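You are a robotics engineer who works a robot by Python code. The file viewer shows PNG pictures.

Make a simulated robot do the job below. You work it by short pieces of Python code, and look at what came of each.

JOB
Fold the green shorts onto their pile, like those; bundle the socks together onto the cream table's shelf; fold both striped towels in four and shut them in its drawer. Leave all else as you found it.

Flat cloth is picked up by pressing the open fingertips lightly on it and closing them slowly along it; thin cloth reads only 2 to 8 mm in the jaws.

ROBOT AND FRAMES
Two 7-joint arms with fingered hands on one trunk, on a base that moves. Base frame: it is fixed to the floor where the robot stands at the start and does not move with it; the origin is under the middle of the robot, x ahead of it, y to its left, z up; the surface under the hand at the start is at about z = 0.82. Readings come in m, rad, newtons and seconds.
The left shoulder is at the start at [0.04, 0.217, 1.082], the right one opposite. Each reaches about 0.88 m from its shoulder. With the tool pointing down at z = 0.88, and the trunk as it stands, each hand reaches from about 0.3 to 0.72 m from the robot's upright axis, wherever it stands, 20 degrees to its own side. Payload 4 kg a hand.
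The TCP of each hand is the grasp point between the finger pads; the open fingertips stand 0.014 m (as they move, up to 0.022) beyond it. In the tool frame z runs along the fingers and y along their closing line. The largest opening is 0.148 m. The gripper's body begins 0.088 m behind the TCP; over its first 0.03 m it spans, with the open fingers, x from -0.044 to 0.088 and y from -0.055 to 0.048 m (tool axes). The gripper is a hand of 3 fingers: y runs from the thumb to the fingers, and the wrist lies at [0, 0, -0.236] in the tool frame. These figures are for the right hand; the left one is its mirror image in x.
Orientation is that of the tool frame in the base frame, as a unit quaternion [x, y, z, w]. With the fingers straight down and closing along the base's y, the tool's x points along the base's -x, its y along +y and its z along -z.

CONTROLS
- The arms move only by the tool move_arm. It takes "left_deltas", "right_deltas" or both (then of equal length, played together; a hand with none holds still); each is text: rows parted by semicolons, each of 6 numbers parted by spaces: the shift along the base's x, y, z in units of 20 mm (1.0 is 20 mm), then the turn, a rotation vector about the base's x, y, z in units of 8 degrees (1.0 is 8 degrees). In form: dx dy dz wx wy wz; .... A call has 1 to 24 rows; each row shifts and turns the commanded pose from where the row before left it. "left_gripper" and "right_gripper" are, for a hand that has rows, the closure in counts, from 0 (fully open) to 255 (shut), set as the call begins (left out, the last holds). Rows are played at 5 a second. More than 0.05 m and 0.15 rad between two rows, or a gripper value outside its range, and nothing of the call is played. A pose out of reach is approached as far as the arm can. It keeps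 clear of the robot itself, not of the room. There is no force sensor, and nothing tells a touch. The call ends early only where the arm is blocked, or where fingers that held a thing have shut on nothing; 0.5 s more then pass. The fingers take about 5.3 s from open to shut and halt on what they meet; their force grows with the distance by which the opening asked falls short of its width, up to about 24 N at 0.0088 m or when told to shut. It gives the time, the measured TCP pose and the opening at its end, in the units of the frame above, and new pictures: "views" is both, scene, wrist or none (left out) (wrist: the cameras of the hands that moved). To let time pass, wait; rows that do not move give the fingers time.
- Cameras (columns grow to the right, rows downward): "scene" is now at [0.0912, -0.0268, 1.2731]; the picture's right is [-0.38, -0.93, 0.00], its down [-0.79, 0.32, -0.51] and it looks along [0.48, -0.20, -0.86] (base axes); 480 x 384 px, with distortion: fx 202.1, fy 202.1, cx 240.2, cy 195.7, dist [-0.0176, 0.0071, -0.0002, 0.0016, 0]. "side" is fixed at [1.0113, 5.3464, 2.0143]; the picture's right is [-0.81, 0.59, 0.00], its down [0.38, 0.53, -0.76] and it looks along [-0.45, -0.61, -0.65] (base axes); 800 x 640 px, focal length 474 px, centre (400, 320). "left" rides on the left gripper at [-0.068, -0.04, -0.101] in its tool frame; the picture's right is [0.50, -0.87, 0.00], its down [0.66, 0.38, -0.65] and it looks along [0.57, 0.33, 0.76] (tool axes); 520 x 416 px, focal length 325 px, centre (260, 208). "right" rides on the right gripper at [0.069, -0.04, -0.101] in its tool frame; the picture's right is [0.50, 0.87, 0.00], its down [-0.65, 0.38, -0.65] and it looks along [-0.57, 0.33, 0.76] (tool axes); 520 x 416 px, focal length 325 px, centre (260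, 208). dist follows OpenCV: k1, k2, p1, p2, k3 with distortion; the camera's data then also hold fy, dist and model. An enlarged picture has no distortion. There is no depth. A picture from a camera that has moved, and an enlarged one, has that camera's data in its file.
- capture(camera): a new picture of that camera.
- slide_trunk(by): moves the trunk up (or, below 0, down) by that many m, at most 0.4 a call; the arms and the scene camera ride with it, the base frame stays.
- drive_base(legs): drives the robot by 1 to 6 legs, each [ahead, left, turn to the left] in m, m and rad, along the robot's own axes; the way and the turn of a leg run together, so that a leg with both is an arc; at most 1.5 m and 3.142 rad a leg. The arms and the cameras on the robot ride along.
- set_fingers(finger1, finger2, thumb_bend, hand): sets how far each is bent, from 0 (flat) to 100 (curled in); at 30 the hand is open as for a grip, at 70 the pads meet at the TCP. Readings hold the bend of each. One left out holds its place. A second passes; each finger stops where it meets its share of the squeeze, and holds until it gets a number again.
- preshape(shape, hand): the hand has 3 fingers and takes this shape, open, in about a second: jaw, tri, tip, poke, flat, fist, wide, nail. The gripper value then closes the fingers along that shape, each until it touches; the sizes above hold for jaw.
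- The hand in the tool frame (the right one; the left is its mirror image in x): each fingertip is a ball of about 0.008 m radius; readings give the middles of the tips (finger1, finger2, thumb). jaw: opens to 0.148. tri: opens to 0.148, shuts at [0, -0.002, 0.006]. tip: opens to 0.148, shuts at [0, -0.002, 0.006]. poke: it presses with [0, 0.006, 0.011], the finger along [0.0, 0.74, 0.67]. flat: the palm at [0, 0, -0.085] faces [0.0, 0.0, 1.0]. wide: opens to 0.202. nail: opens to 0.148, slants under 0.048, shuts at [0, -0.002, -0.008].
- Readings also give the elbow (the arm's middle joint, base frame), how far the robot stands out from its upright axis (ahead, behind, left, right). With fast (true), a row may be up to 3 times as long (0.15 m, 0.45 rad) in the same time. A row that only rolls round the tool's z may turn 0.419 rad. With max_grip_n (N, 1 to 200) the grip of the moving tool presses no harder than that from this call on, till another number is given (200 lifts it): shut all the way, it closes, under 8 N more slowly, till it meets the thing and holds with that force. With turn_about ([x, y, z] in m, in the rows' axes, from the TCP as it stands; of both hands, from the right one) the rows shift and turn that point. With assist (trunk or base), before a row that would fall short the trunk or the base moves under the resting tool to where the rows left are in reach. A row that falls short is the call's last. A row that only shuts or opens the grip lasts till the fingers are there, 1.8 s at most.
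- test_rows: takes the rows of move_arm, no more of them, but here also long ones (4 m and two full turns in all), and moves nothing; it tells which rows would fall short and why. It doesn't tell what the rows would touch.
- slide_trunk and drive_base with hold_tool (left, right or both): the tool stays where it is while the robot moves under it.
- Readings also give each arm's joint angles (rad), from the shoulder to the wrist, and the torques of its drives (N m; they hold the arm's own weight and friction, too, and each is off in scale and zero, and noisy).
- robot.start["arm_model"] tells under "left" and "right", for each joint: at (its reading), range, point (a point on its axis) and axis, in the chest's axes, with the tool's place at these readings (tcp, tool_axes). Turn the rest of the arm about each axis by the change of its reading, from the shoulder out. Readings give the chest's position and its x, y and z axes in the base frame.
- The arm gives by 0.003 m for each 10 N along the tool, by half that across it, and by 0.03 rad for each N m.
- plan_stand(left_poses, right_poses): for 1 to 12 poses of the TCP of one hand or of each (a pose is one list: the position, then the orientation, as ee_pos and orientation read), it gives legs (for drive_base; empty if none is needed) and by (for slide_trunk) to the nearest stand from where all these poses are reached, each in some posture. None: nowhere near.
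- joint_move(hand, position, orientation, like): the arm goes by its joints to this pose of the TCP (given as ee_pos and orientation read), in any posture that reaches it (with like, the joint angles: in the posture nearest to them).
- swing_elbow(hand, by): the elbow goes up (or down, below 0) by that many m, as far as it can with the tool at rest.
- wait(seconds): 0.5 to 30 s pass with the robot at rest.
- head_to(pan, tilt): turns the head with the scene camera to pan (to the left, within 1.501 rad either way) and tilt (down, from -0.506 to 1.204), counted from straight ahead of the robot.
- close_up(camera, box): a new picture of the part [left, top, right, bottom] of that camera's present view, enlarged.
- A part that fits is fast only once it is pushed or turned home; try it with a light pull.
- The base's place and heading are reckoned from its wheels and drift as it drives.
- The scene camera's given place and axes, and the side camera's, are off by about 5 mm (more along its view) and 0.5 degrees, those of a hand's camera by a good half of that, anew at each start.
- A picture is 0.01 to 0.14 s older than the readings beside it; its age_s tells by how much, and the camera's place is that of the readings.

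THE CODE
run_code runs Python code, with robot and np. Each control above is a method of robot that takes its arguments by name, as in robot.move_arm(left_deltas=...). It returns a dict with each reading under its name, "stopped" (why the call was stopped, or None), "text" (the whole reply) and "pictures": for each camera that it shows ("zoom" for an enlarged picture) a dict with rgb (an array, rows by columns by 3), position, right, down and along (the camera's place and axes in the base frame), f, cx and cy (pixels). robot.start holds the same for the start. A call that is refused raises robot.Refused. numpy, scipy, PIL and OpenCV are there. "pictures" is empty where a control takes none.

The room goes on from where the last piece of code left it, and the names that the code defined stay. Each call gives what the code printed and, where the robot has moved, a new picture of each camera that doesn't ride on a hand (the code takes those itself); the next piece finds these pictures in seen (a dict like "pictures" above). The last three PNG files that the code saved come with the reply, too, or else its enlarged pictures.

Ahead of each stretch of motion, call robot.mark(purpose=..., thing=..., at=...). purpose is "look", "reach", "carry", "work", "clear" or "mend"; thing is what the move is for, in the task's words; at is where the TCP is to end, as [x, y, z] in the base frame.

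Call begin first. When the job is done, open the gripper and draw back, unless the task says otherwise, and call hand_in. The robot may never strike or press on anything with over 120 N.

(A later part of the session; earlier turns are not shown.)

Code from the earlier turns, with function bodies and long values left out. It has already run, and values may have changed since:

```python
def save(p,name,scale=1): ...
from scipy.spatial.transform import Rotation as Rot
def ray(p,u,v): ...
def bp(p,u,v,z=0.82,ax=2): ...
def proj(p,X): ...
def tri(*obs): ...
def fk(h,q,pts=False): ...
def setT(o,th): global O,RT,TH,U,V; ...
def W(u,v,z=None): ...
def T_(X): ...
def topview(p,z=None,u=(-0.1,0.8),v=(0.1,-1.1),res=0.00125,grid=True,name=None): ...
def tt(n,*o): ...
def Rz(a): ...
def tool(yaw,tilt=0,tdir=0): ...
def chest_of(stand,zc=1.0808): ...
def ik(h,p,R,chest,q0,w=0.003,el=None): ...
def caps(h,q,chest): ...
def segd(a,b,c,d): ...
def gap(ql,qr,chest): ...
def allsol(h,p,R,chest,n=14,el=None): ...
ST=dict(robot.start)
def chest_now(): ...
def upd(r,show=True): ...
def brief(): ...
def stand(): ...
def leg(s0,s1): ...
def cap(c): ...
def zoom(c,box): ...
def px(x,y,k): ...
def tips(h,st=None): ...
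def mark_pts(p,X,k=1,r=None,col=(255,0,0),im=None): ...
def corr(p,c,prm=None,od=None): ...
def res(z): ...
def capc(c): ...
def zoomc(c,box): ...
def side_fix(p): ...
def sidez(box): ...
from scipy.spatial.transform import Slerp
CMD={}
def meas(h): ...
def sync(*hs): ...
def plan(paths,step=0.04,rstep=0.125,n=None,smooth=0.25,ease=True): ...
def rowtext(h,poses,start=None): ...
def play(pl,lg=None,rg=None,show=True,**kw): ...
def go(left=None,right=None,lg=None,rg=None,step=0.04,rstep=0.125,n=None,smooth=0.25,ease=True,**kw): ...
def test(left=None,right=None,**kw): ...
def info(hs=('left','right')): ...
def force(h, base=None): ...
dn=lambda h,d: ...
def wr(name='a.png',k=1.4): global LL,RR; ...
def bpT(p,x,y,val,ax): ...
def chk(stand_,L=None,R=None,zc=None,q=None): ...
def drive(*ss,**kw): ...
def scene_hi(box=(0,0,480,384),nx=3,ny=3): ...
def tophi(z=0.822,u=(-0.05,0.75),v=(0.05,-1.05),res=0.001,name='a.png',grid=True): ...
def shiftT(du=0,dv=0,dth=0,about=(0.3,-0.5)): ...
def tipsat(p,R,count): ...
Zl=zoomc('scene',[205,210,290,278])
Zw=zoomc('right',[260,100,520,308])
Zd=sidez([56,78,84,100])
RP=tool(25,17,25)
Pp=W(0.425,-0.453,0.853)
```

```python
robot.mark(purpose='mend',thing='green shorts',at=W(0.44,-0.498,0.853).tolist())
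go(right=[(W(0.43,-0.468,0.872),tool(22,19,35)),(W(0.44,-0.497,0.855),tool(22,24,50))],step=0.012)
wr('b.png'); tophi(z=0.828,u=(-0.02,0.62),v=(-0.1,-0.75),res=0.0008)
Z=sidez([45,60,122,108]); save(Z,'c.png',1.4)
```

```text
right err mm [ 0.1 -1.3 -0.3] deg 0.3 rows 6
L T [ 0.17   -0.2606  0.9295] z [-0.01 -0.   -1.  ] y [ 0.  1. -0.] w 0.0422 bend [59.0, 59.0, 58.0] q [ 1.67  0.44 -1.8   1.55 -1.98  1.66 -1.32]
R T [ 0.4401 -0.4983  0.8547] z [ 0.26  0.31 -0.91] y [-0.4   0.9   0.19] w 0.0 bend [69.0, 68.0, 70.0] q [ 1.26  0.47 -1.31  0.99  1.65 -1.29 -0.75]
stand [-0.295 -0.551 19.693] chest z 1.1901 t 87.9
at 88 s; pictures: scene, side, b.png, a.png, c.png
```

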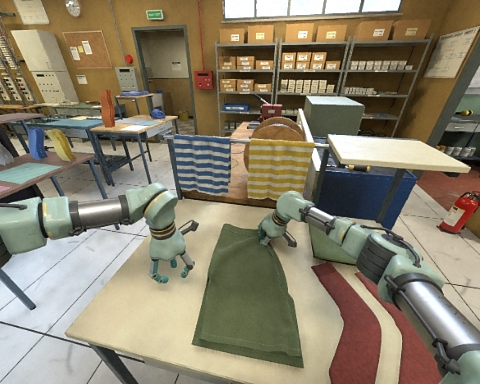

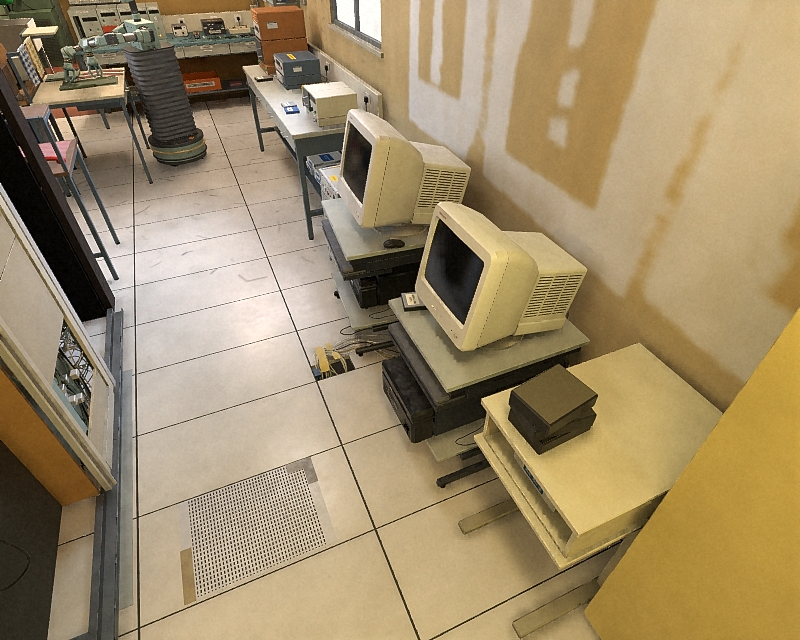

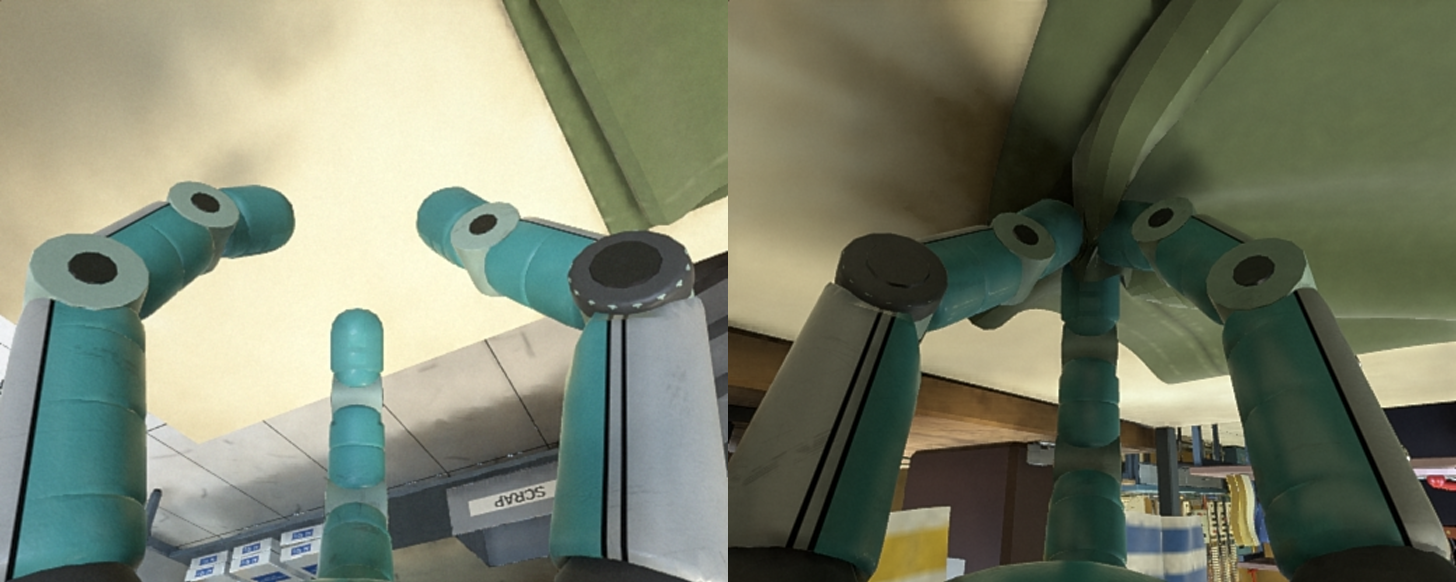

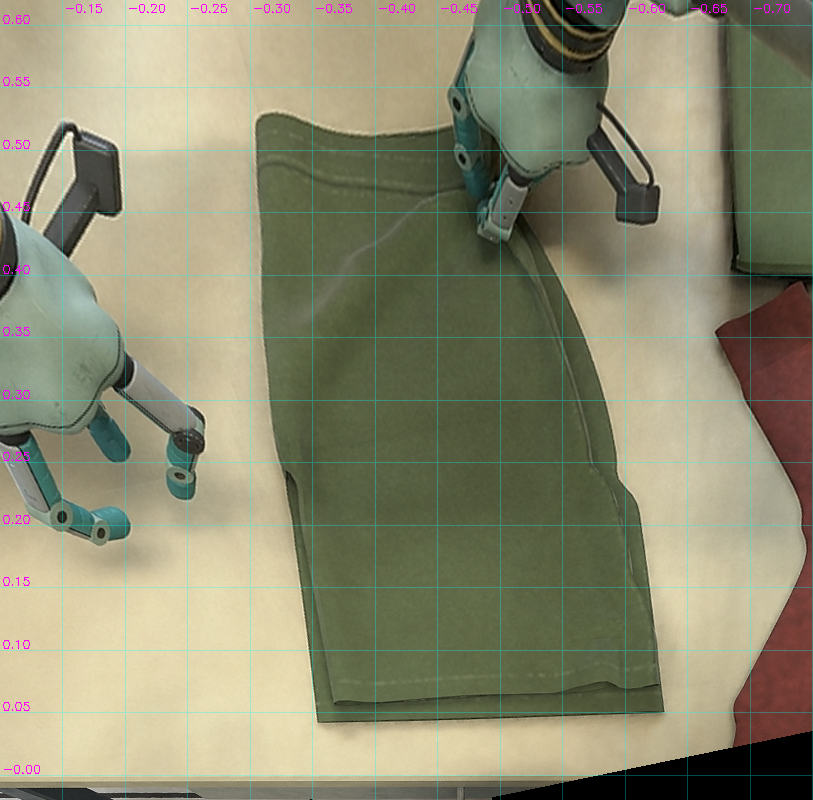

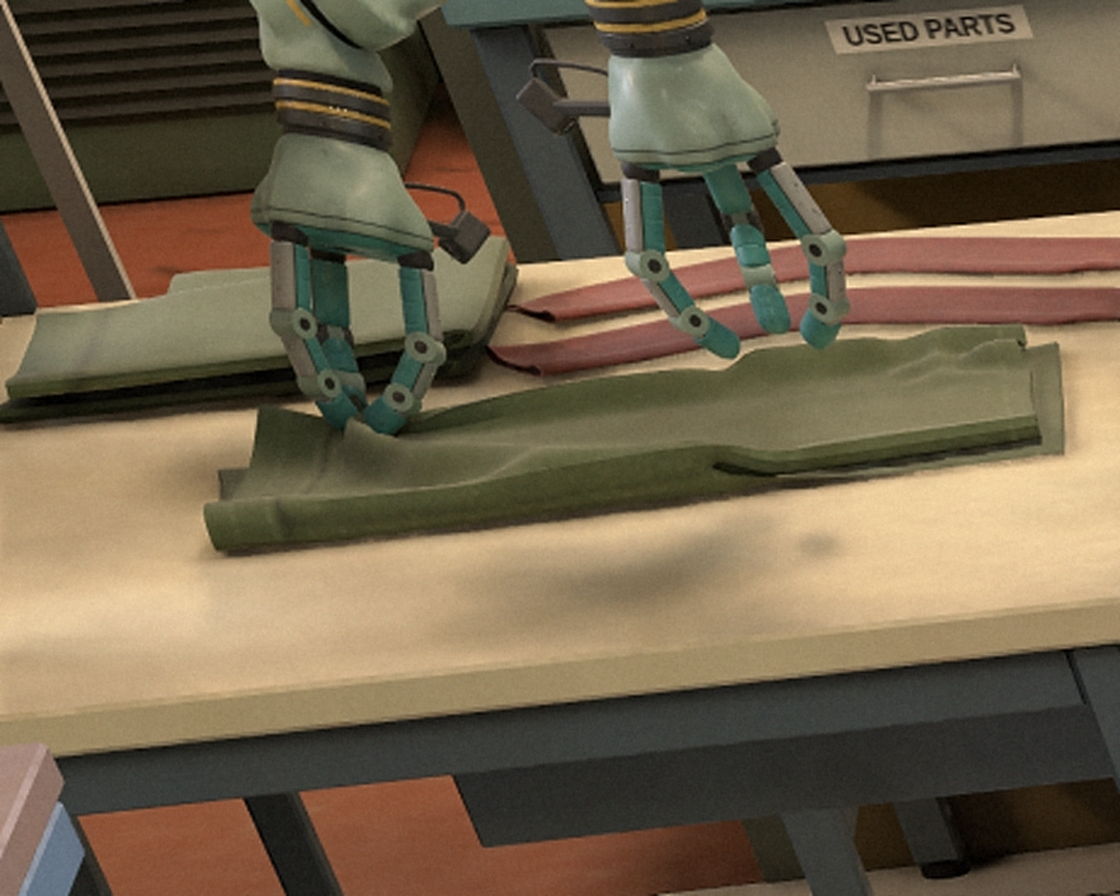

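```python
robot.mark(purpose='clear',thing='green shorts',at=W(0.43,-0.53,0.90).tolist())
go(right=[(W(0.44,-0.501,0.854),tool(22,21,40))],rg=195,n=6,ease=False,show=False)
go(right=[(W(0.444,-0.528,0.852),tool(22,18,28)),(W(0.43,-0.545,0.90),tool(25,16,25))],step=0.02)
tophi(z=0.828,u=(-0.02,0.62),v=(-0.1,-0.75),res=0.0008)
def follow(stand_,Ls,Rs,q=None,zc=None,sub=4,verbose=True):
    ch=chest_of(stand_,ST['chest position'][2] if zc is None else zc)
    q={h:np.array(ST[h+'_joint angles']) for h in ('left','right')} if q is None else dict(q)
    for i in range(max(len(Ls or []),len(Rs or []))):
        txt=''
        for h,ws in (('left',Ls),('right',Rs)):
            if not ws: continue
            T,A=fk(h,q[h]); p0=ch[0]+ch[1]@T; R0_=ch[1]@A; p1,R1_=ws[i]; s=1 if h=='left' else -1
            for a in np.linspace(0,1,sub+1)[1:]:
                R=Slerp([0,1],Rot.from_matrix([R0_,R1_]))(a).as_matrix()
                q[h],e1,e2=ik(h,p0+a*(p1-p0),R,ch,q[h],w=0.002,el=np.array([0.25,0.42*s,-0.05]))
            txt+=' %s %s e%.3f/%.2f'%(h[0],q[h].round(2),e1,e2)
        if verbose: print(i,txt,'gap %.3f'%gap(q['left'],q['right'],ch))
    return q
s=stand()
q=follow(s,[(W(0.228,-0.362,0.84),tool(92)),(W(0.23,-0.362,1.0),tool(92,25,2)),(W(0.27,-0.27,1.10),tool(110,70,20))],[(W(0.234,-0.538,0.84),tool(92)),(W(0.236,-0.538,1.0),tool(92,25,2)),(W(0.33,-0.435,1.10),tool(110,70,20))])
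print('pile')
q=follow((-0.255,-0.81,0),[(W(0.33,-0.725,1.09),tool(90,88,0)),(W(0.62,-0.725,1.085),tool(90,90,0)),(W(0.5,-0.725,0.96),tool(90,75,0)),(W(0.41,-0.725,0.875),tool(90,55,0))],[(W(0.33,-0.90,1.09),tool(90,88,0)),(W(0.62,-0.90,1.085),tool(90,90,0)),(W(0.5,-0.90,0.96),tool(90,75,0)),(W(0.41,-0.90,0.875),tool(90,55,0))],q=q,zc=1.15)
```

```text
right err mm [ 0.9 -1.7 -0.5] deg 0.4 rows 6
right err mm [ 0.3 -1.6 -0.6] deg 0.4 rows 5
L T [ 0.1701 -0.2607  0.9294] z [-0.01 -0.   -1.  ] y [ 0.  1. -0.] w 0.0422 bend [59.0, 59.0, 58.0] q [ 1.67  0.44 -1.8   1.55 -1.98  1.66 -1.32]
R T [ 0.4303 -0.5466  0.8994] z [ 0.25  0.12 -0.96] y [-0.42  0.91  0.  ] w 0.0343 bend [60.0, 60.0, 61.0] q [ 1.38  0.52 -1.38  1.12  1.71 -1.58 -0.6 ]
stand [-0.295 -0.551 19.693] chest z 1.1901 t 91.1
0  l [ 1.31  0.12 -1.5   1.18 -2.4   1.83  0.18] e0.000/0.00 r [ 1.32  0.6  -1.57  1.68  1.89 -1.76 -1.19] e0.000/0.00 gap 0.056
1  l [ 1.48  0.3  -1.37  1.76 -2.63  1.9   0.48] e0.000/0.00 r [ 1.45  0.62 -1.34  2.11  1.98 -2.32 -0.6 ] e0.000/0.00 gap 0.056
2  l [ 2.3   0.03 -2.55  2.01 -2.84  1.26  2.13] e0.007/0.06 r [ 1.39  0.53 -1.38  2.09  0.9  -1.94 -1.11] e0.000/0.00 gap 0.044
pile
0  l [ 2.42 -0.17 -2.55  2.15 -2.84  1.6   2.24] e0.032/0.23 r [ 1.34  0.51 -1.5   2.26  0.59 -2.16 -0.9 ] e0.000/0.00 gap 0.005
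1  l [ 1.71 -0.1  -2.55  0.6  -2.84  0.64  2.  ] e0.016/0.08 r [ 1.44  0.15 -1.51  0.82  0.01 -0.78 -1.28] e0.000/0.00 gap 0.040
2  l [ 1.89  0.02 -2.55  1.37 -2.84  1.01  1.98] e0.016/0.15 r [ 1.31  0.38 -1.57  1.48  0.36 -1.29 -1.21] e0.000/0.00 gap 0.035
3  l [ 1.87  0.09 -2.55  1.68 -2.84  1.05  2.03] e0.004/0.04 r [ 1.3   0.44 -1.64  1.72  0.77 -1.51 -1.17] e0.000/0.00 gap 0.049
at 91 s; pictures: scene, side, a.png
```

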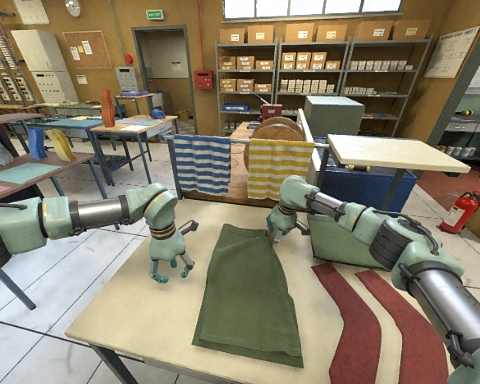

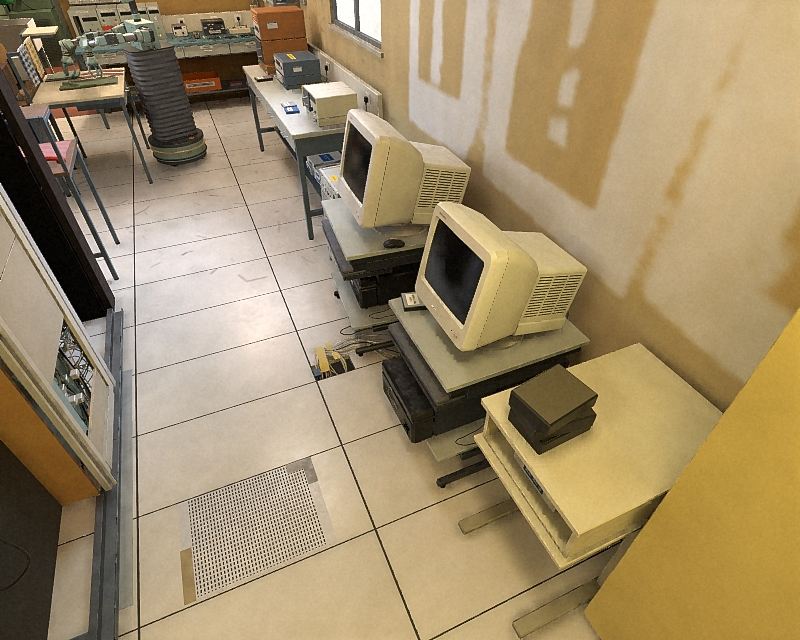

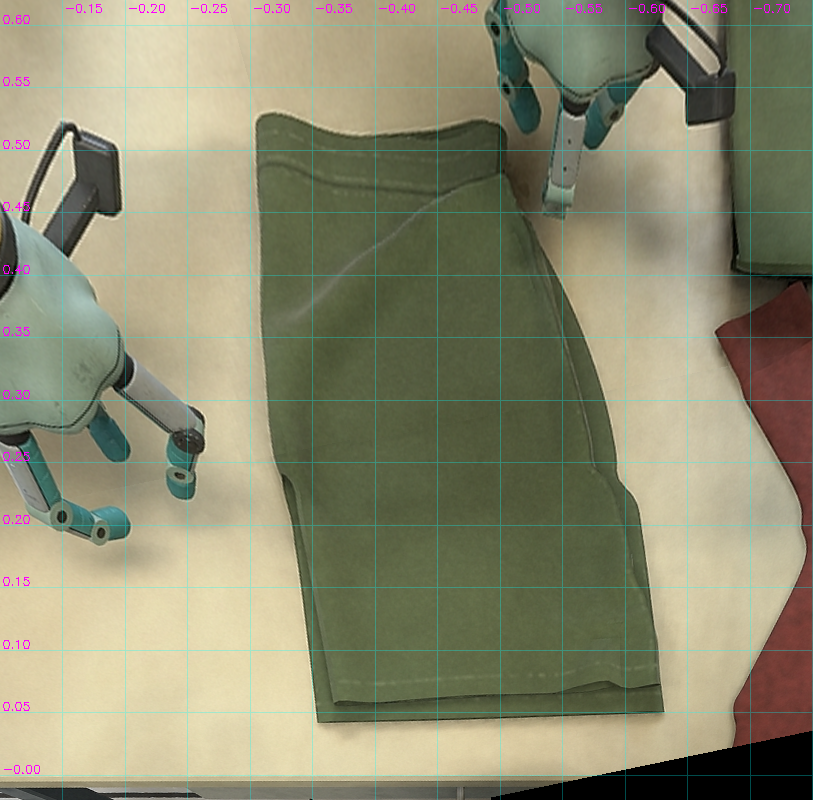

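```python
ch=chest_now()
pL0=W(0.222,-0.345,0.94); RL0=tool(92)
qL,e1,e2=ik('left',pL0,RL0,ch,np.array([1.5,0.3,-1.57,1.4,2.0,-1.8,-1.3]),w=1e-4,el=np.array([0.25,0.42,-0.05])); print(qL,e1,e2)
q={'left':qL,'right':np.array(ST['right_joint angles'])}
q=follow(s,[(W(0.228,-0.362,0.84),tool(92)),(W(0.23,-0.362,1.0),tool(92,25,2)),(W(0.29,-0.26,1.10),tool(110,70,20))],[(W(0.234,-0.538,0.84),tool(92)),(W(0.236,-0.538,1.0),tool(92,25,2)),(W(0.35,-0.425,1.10),tool(110,70,20))],q=q)
print('pile')
q=follow((-0.255,-0.81,0),[(W(0.37,-0.725,1.09),tool(90,88,0)),(W(0.62,-0.725,1.085),tool(90,90,0)),(W(0.5,-0.725,0.96),tool(90,75,0)),(W(0.41,-0.725,0.875),tool(90,55,0))],[(W(0.37,-0.90,1.09),tool(90,88,0)),(W(0.62,-0.90,1.085),tool(90,90,0)),(W(0.5,-0.90,0.96),tool(90,75,0)),(W(0.41,-0.90,0.875),tool(90,55,0))],q=q,zc=1.19)
q0=np.array(ST['left_joint angles'])
for a in np.linspace(0,1,9):
    T,A_,P=fk('left',q0+a*(qL-q0),True); print(T_(ch[0]+ch[1]@T).round(2),(RT.T@ch[1]@A_[:,2]).round(2))
```

```text
[ 1.4532  0.1702 -1.4102  1.2737  2.1092 -2.0545 -1.6752] 8.378654703469405e-05 0.00031475117236346925
0  l [ 1.34  0.12 -1.54  1.18  1.91 -1.79 -1.82] e0.000/0.00 r [ 1.32  0.6  -1.57  1.68  1.89 -1.76 -1.19] e0.000/0.00 gap 0.056
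1  l [ 1.47  0.3  -1.36  1.76  1.73 -1.9  -1.44] e0.000/0.00 r [ 1.45  0.62 -1.34  2.11  1.98 -2.32 -0.6 ] e0.000/0.00 gap 0.056
2  l [ 1.4   0.45 -1.39  1.97  0.87 -1.91 -1.13] e0.000/0.00 r [ 1.4   0.51 -1.38  2.    0.85 -1.84 -1.17] e0.000/0.00 gap 0.056
pile
0  l [ 1.32  0.49 -1.58  2.08  0.41 -1.94 -0.93] e0.000/0.00 r [ 1.32  0.51 -1.58  2.09  0.4  -1.93 -0.94] e0.000/0.00 gap 0.055
1  l [ 1.4   0.11 -1.57  0.74 -0.09 -0.76 -1.14] e0.000/0.00 r [ 1.39  0.12 -1.57  0.76 -0.09 -0.76 -1.14] e0.000/0.00 gap 0.055
2  l [ 1.28  0.35 -1.64  1.41  0.28 -1.26 -1.13] e0.000/0.00 r [ 1.28  0.36 -1.64  1.42  0.28 -1.25 -1.13] e0.000/0.00 gap 0.055
3  l [ 1.27  0.41 -1.71  1.65  0.68 -1.44 -1.12] e0.000/0.00 r [ 1.27  0.42 -1.71  1.65  0.67 -1.43 -1.13] e0.000/0.00 gap 0.055
[ 0.17 -0.26  0.93] [-0.  0. -1.]
[ 0.2  -0.39  0.97] [ 0.09 -0.49 -0.87]
[ 0.25 -0.48  1.05] [ 0.27 -0.81 -0.52]
[ 0.32 -0.49  1.14] [ 0.55 -0.82 -0.16]
[ 0.39 -0.44  1.17] [ 0.83 -0.56 -0.04]
[ 0.43 -0.37  1.12] [ 0.95 -0.23 -0.23]
[ 0.4  -0.33  1.04] [ 0.8  -0.01 -0.6 ]
[ 0.32 -0.33  0.96] [ 0.43  0.03 -0.9 ]
[ 0.22 -0.34  0.94] [ 0. -0. -1.]
at 91 s; pictures: none, as the robot has not moved
```

```python
robot.mark(purpose='reach',thing='green shorts',at=W(0.234,-0.538,0.87).tolist())
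go(right=[(W(0.25,-0.68,0.92),tool(92))],rg=120,show=False)
try:
    r=upd(robot.joint_move(hand='left',position=W(0.222,-0.335,0.925).tolist(),orientation=Rot.from_matrix(RL0).as_quat().tolist(),like=qL.tolist())); sync()
except robot.Refused as e: print('refused',e)
```

```text
right err mm [ 1.  -1.5  0.1] deg 0.3 rows 11
L T [ 0.2219 -0.3348  0.9248] z [-0.  0. -1.] y [-1.   -0.04  0.  ] w 0.0422 bend [59.0, 59.0, 58.0] q [ 1.44  0.2  -1.42  1.3   2.08 -2.03 -1.69]
R T [ 0.251  -0.6815  0.92  ] z [-0.  0. -1.] y [-1.   -0.04  0.  ] w 0.0779 bend [49.0, 49.0, 49.0] q [ 1.4   0.98 -1.43  1.86  2.1  -1.94 -1.32]
stand [-0.295 -0.551 19.693] chest z 1.19 t 101.5
at 102 s; pictures: scene, side
```

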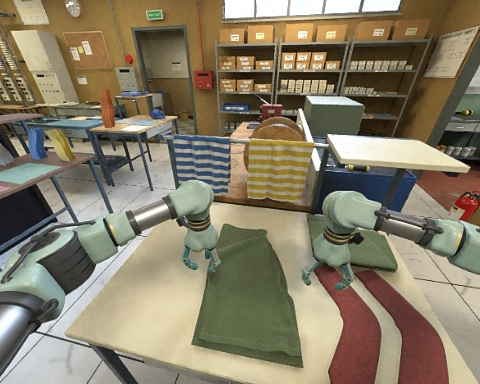

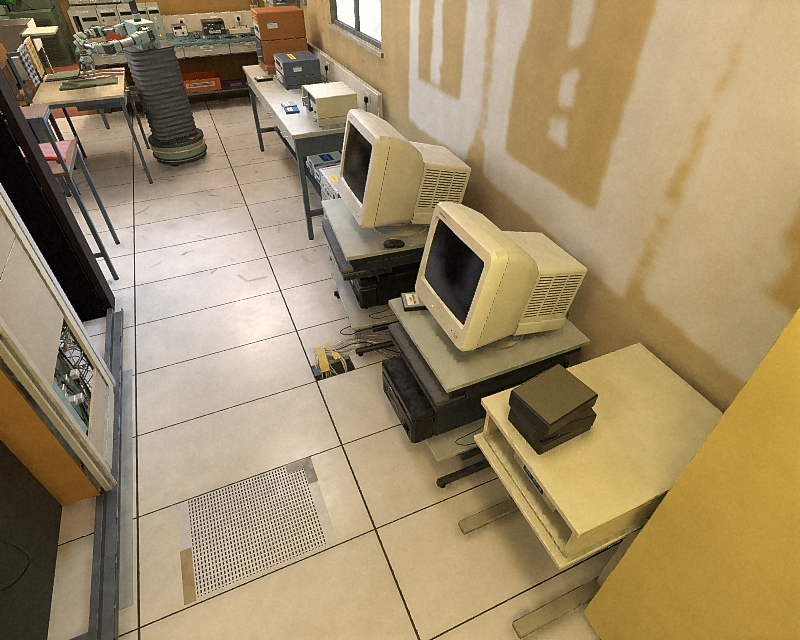

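```python
robot.mark(purpose='reach',thing='green shorts',at=W(0.228,-0.364,0.84).tolist())
for h in ('left','right'): upd(robot.set_fingers(finger1=67,finger2=67,thumb_bend=33,hand=h),show=False)
RM=tool(92); PL=(0.227,-0.366); PR=(0.233,-0.541)
go(left=[(W(*PL,0.89),RM),(W(*PL,0.855),RM)],right=[(W(PR[0],PR[1]-0.005,0.89),RM),(W(*PR,0.855),RM)],step=0.035,show=False)
go(left=[(W(*PL,0.836),RM)],right=[(W(*PR,0.836),RM)],n=4)
info(); wr('a.png'); Zl=zoomc('scene',[180,220,330,340]); save(Zl,'c.png',2)
```

```text
left err mm [-0.3 -1.2 -0.3] deg 0.4 rows 6
right err mm [-1.   0.2 -0.1] deg 0.2 rows 6
left err mm [-0.  -0.4  2.6] deg 0.3 rows 4
right err mm [-0.5  0.4  2.8] deg 0.4 rows 4
L T [ 0.227  -0.3664  0.8386] z [ 0. -0. -1.] y [-1.   -0.03 -0.  ] w 0.0734 bend [67.0, 67.0, 33.0] q [ 1.27  0.11 -1.42  1.19  1.86 -1.9  -1.78]
R T [ 0.2325 -0.5406  0.8388] z [ 0.    0.01 -1.  ] y [-1.   -0.03 -0.  ] w 0.0745 bend [67.0, 67.0, 34.0] q [ 1.27  0.61 -1.49  1.7   1.89 -1.82 -1.17]
stand [-0.295 -0.551 19.693] chest z 1.1901 t 107.2
left tips [[0.2207, -0.355, 0.8331], [0.2206, -0.3772, 0.833], [0.309, -0.3641, 0.8323]] tq [21.62, 0.84, 4.12, 0.12, -0.25, -0.02, 0.11] loc [[-0.0117, 0.0059, 0.0054], [0.0105, 0.0067, 0.0056], [0.0004, -0.082, 0.0065]]
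right tips [[0.2266, -0.5527, 0.8344], [0.2243, -0.5287, 0.8332], [0.3139, -0.5378, 0.8346]] tq [15.34, -0.5, 5.7, -0.17, -0.39, 0.02, 0.01] loc [[0.0119, 0.0063, 0.0043], [-0.0122, 0.0078, 0.0057], [-0.0001, -0.0815, 0.0044]]
at 107 s; pictures: scene, side, a.png, c.png
```

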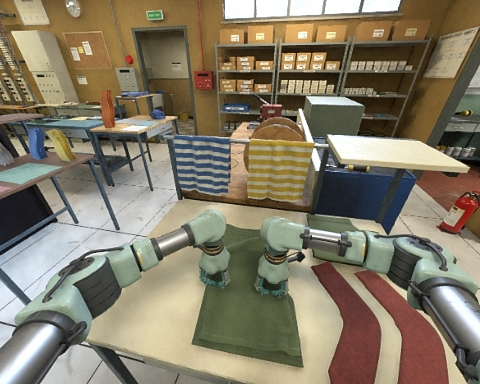

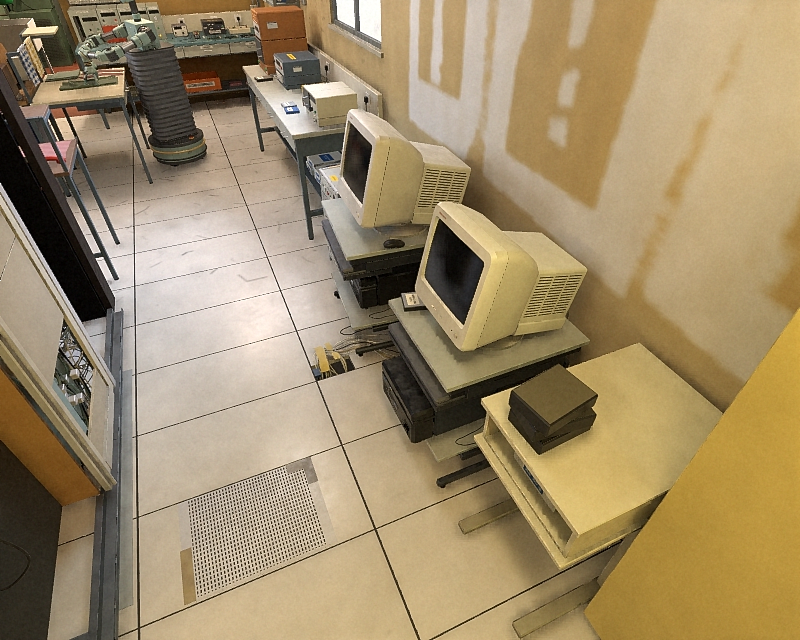

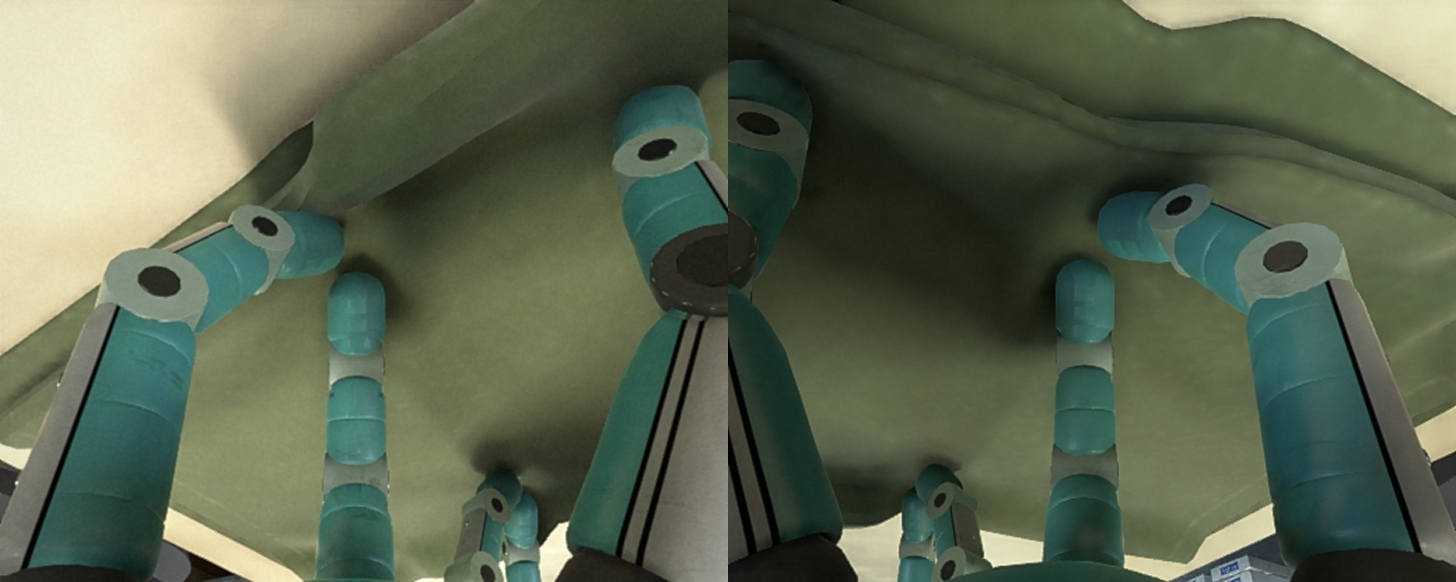

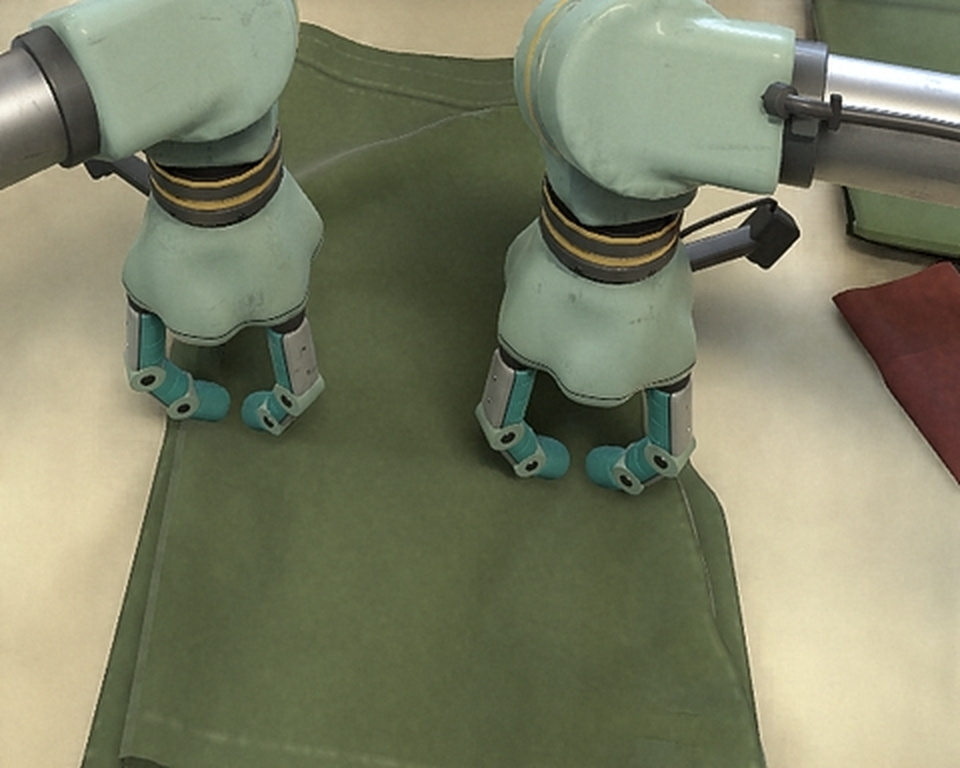

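```python
robot.mark(purpose='work',thing='green shorts',at=W(*PL,0.838).tolist())
go(left=[dn('left',0.0012)],right=[dn('right',0.0008)],n=1,show=False)
for h,b in (('left',44),('right',54)):
    upd(robot.set_fingers(thumb_bend=b,hand=h),show=False); print(h,ST[h+'_bend'],ST[h+'_fingertips'])
wr('a.png'); Z=sidez([45,66,122,108]); save(Z,'b.png',1.4)
```

```text
left err mm [ 0.3 -0.4  3.6] deg 0.3 rows 1
right err mm [-0.4  0.5  3.4] deg 0.3 rows 1
left [68.0, 67.0, 45.0] [[-0.0112, 0.0066, 0.0045], [0.0105, 0.0067, 0.0056], [0.0002, -0.0582, 0.0057]]
right [67.0, 67.0, 52.0] [[0.0119, 0.0063, 0.0043], [-0.0125, 0.0068, 0.0063], [-0.0004, -0.0449, 0.0072]]
at 110 s; pictures: scene, side, a.png, b.png
```

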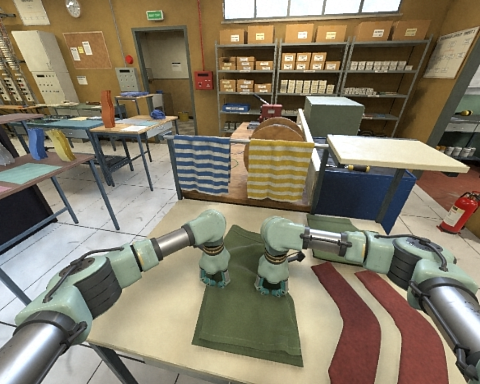

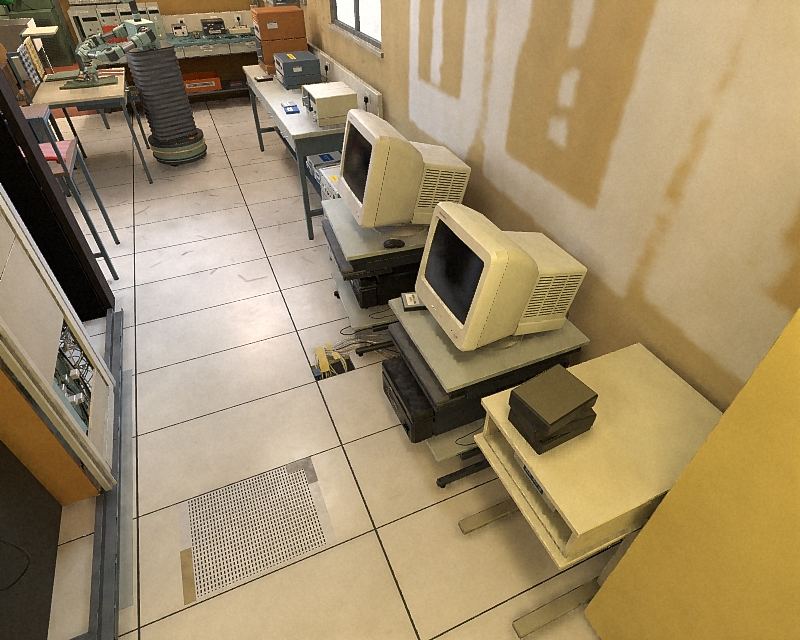

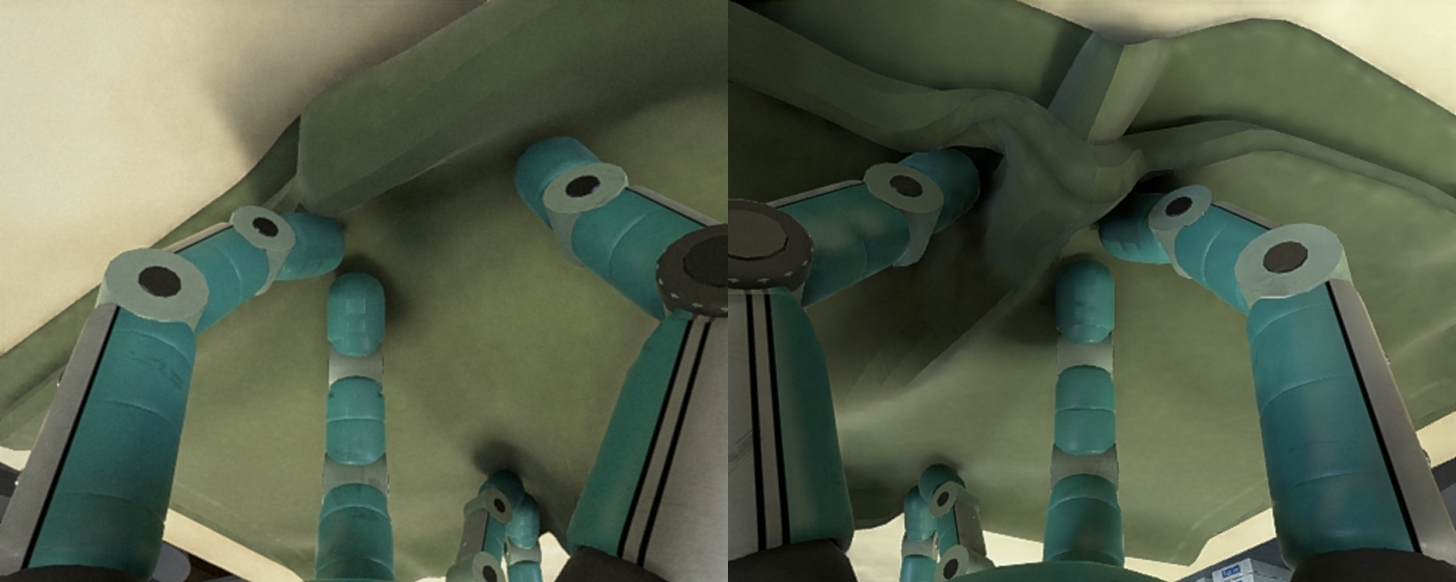

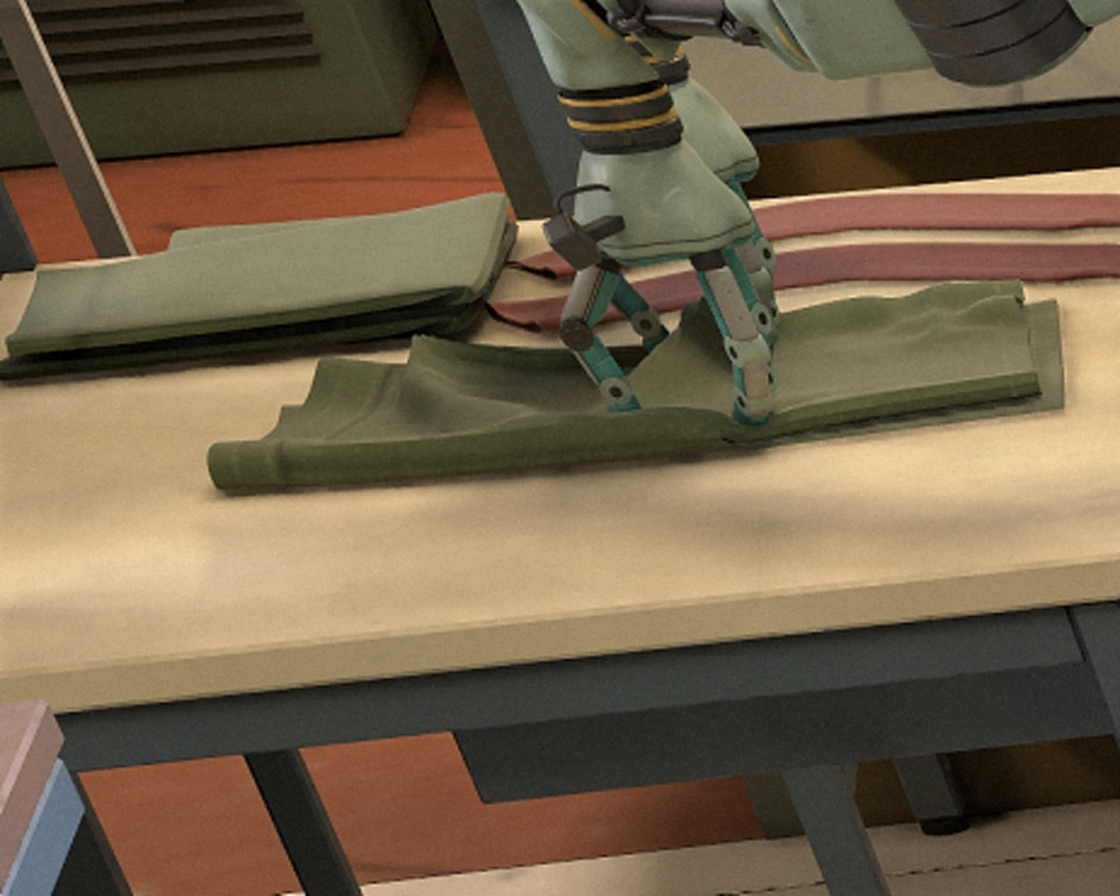

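```python
robot.mark(purpose='mend',thing='green shorts',at=W(*PL,0.838).tolist())
upd(robot.set_fingers(thumb_bend=33,hand='left'),show=False)
go(left=[(CMD['left'][0]-np.array([0,0,0.002]),tool(92,1.5,182))],n=1,show=False); info(['left'])
upd(robot.set_fingers(thumb_bend=46,hand='left'),show=False); print(ST['left_bend'],ST['left_fingertips'])
wr('a.png'); Z=sidez([45,66,122,108]); save(Z,'b.png',1.4)
```

```text
left err mm [ 0.1 -0.8  5.4] deg 1.0 rows 1
left tips [[0.2215, -0.356, 0.8331], [0.2211, -0.3785, 0.8338], [0.3025, -0.3643, 0.8308]] tq [18.39, 1.8, 2.94, 0.04, -0.42, -0.01, 0.17] loc [[-0.011, 0.0051, 0.0051], [0.0115, 0.0063, 0.0045], [0.0, -0.0755, 0.0067]]
[68.0, 68.0, 45.0] [[-0.0105, 0.0066, 0.0049], [0.0115, 0.0063, 0.0045], [-0.0003, -0.0568, 0.0051]]
at 114 s; pictures: scene, side, a.png, b.png
```

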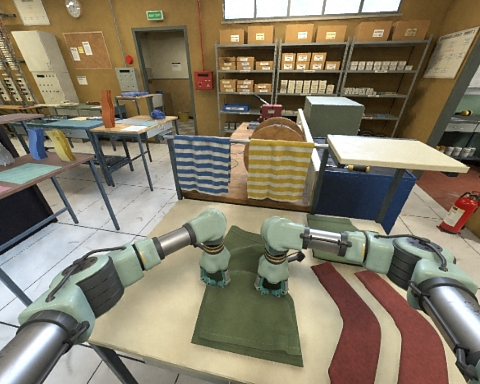

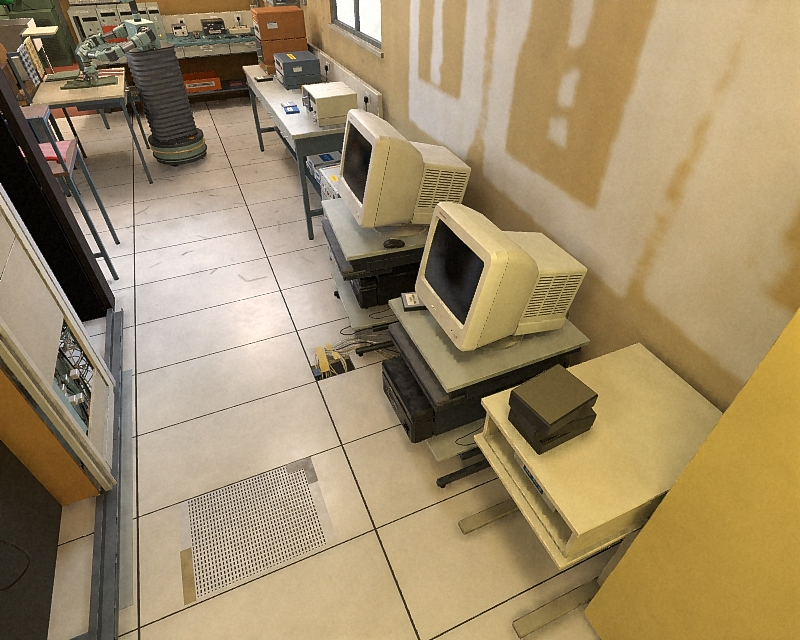

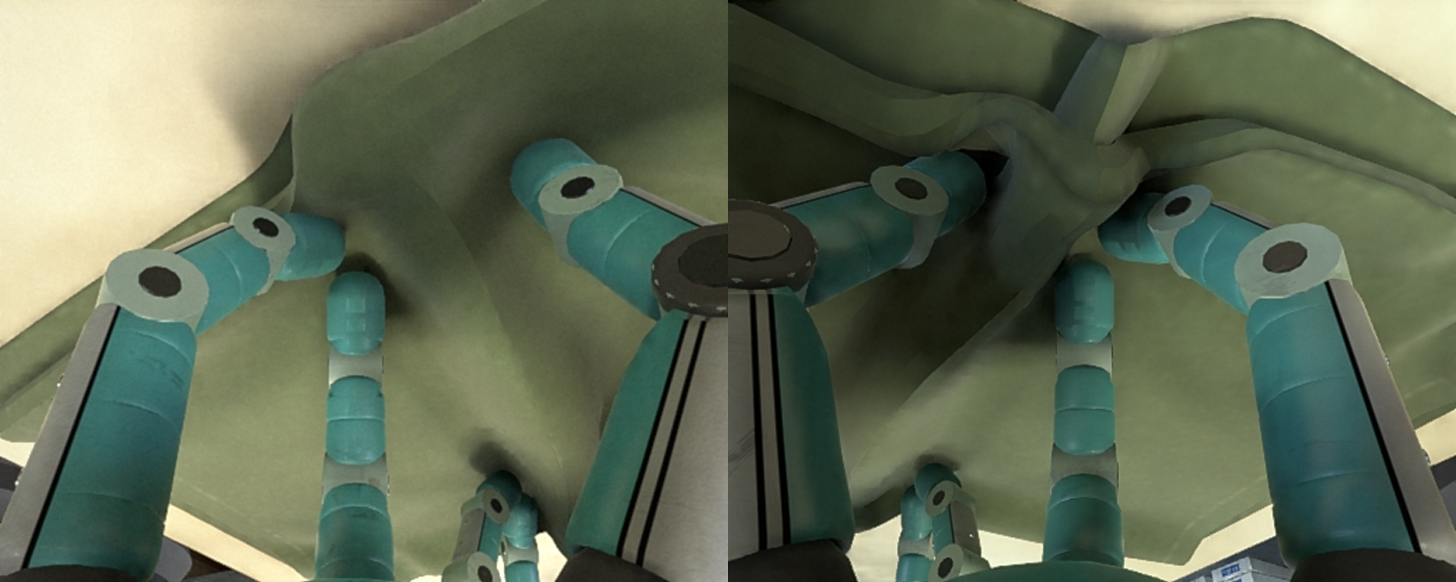

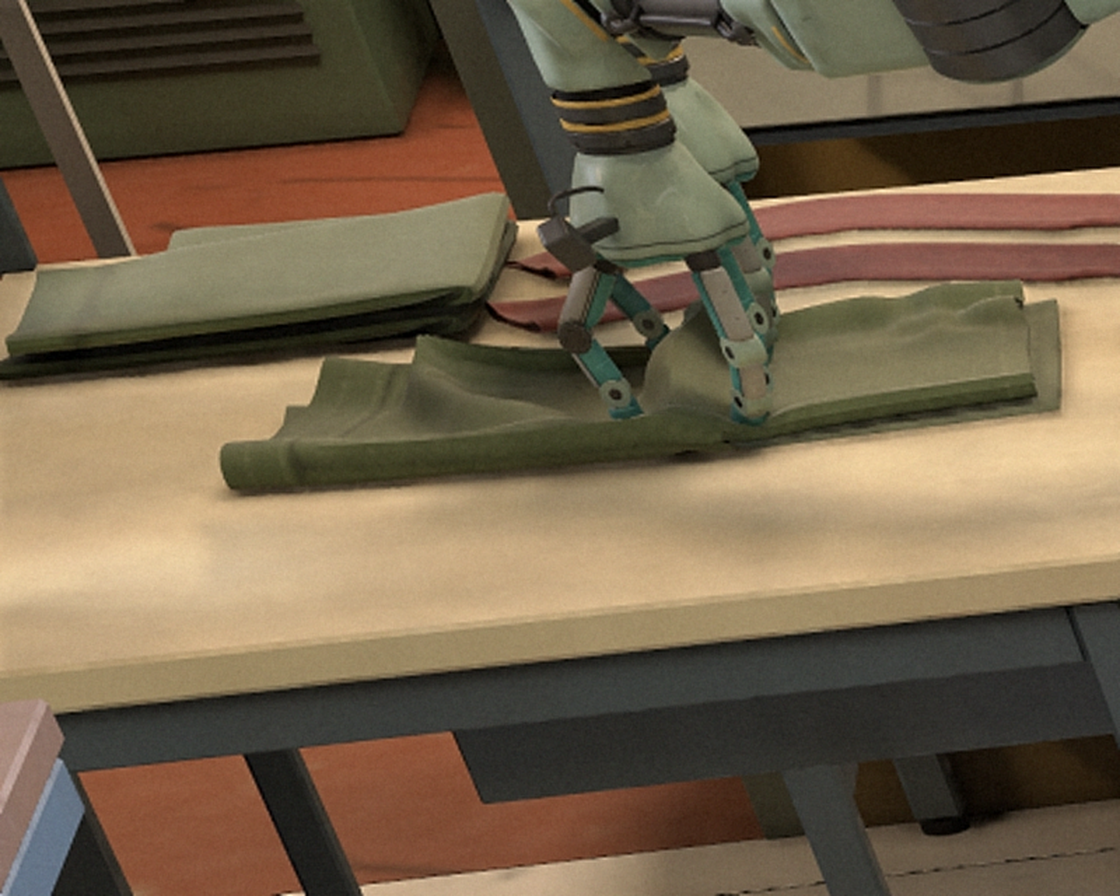

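```python
robot.mark(purpose='work',thing='green shorts',at=W(*PL,0.838).tolist())
for h,b in (('left',60),('right',72),('left',72)):
    upd(robot.set_fingers(thumb_bend=b,hand=h),show=False); print(h,ST[h+'_bend'],ST[h+'_fingertips'],ST[h+'_gripper_width'])
wr('a.png'); Z=sidez([45,66,122,108]); save(Z,'b.png',1.4)
```

```text
left [68.0, 68.0, 59.0] [[-0.011, 0.0071, 0.0051], [0.0111, 0.0068, 0.0063], [0.0006, -0.0287, 0.0057]] 0.0224
right [67.0, 67.0, 68.0] [[0.0125, 0.0085, 0.0057], [-0.0106, 0.0075, 0.0061], [-0.0004, -0.0157, 0.0084]] 0.0119
left [66.0, 66.0, 69.0] [[-0.0108, 0.0108, 0.0053], [0.0113, 0.0099, 0.0066], [0.0016, -0.0127, 0.0072]] 0.0112
at 119 s; pictures: scene, side, a.png, b.png
```

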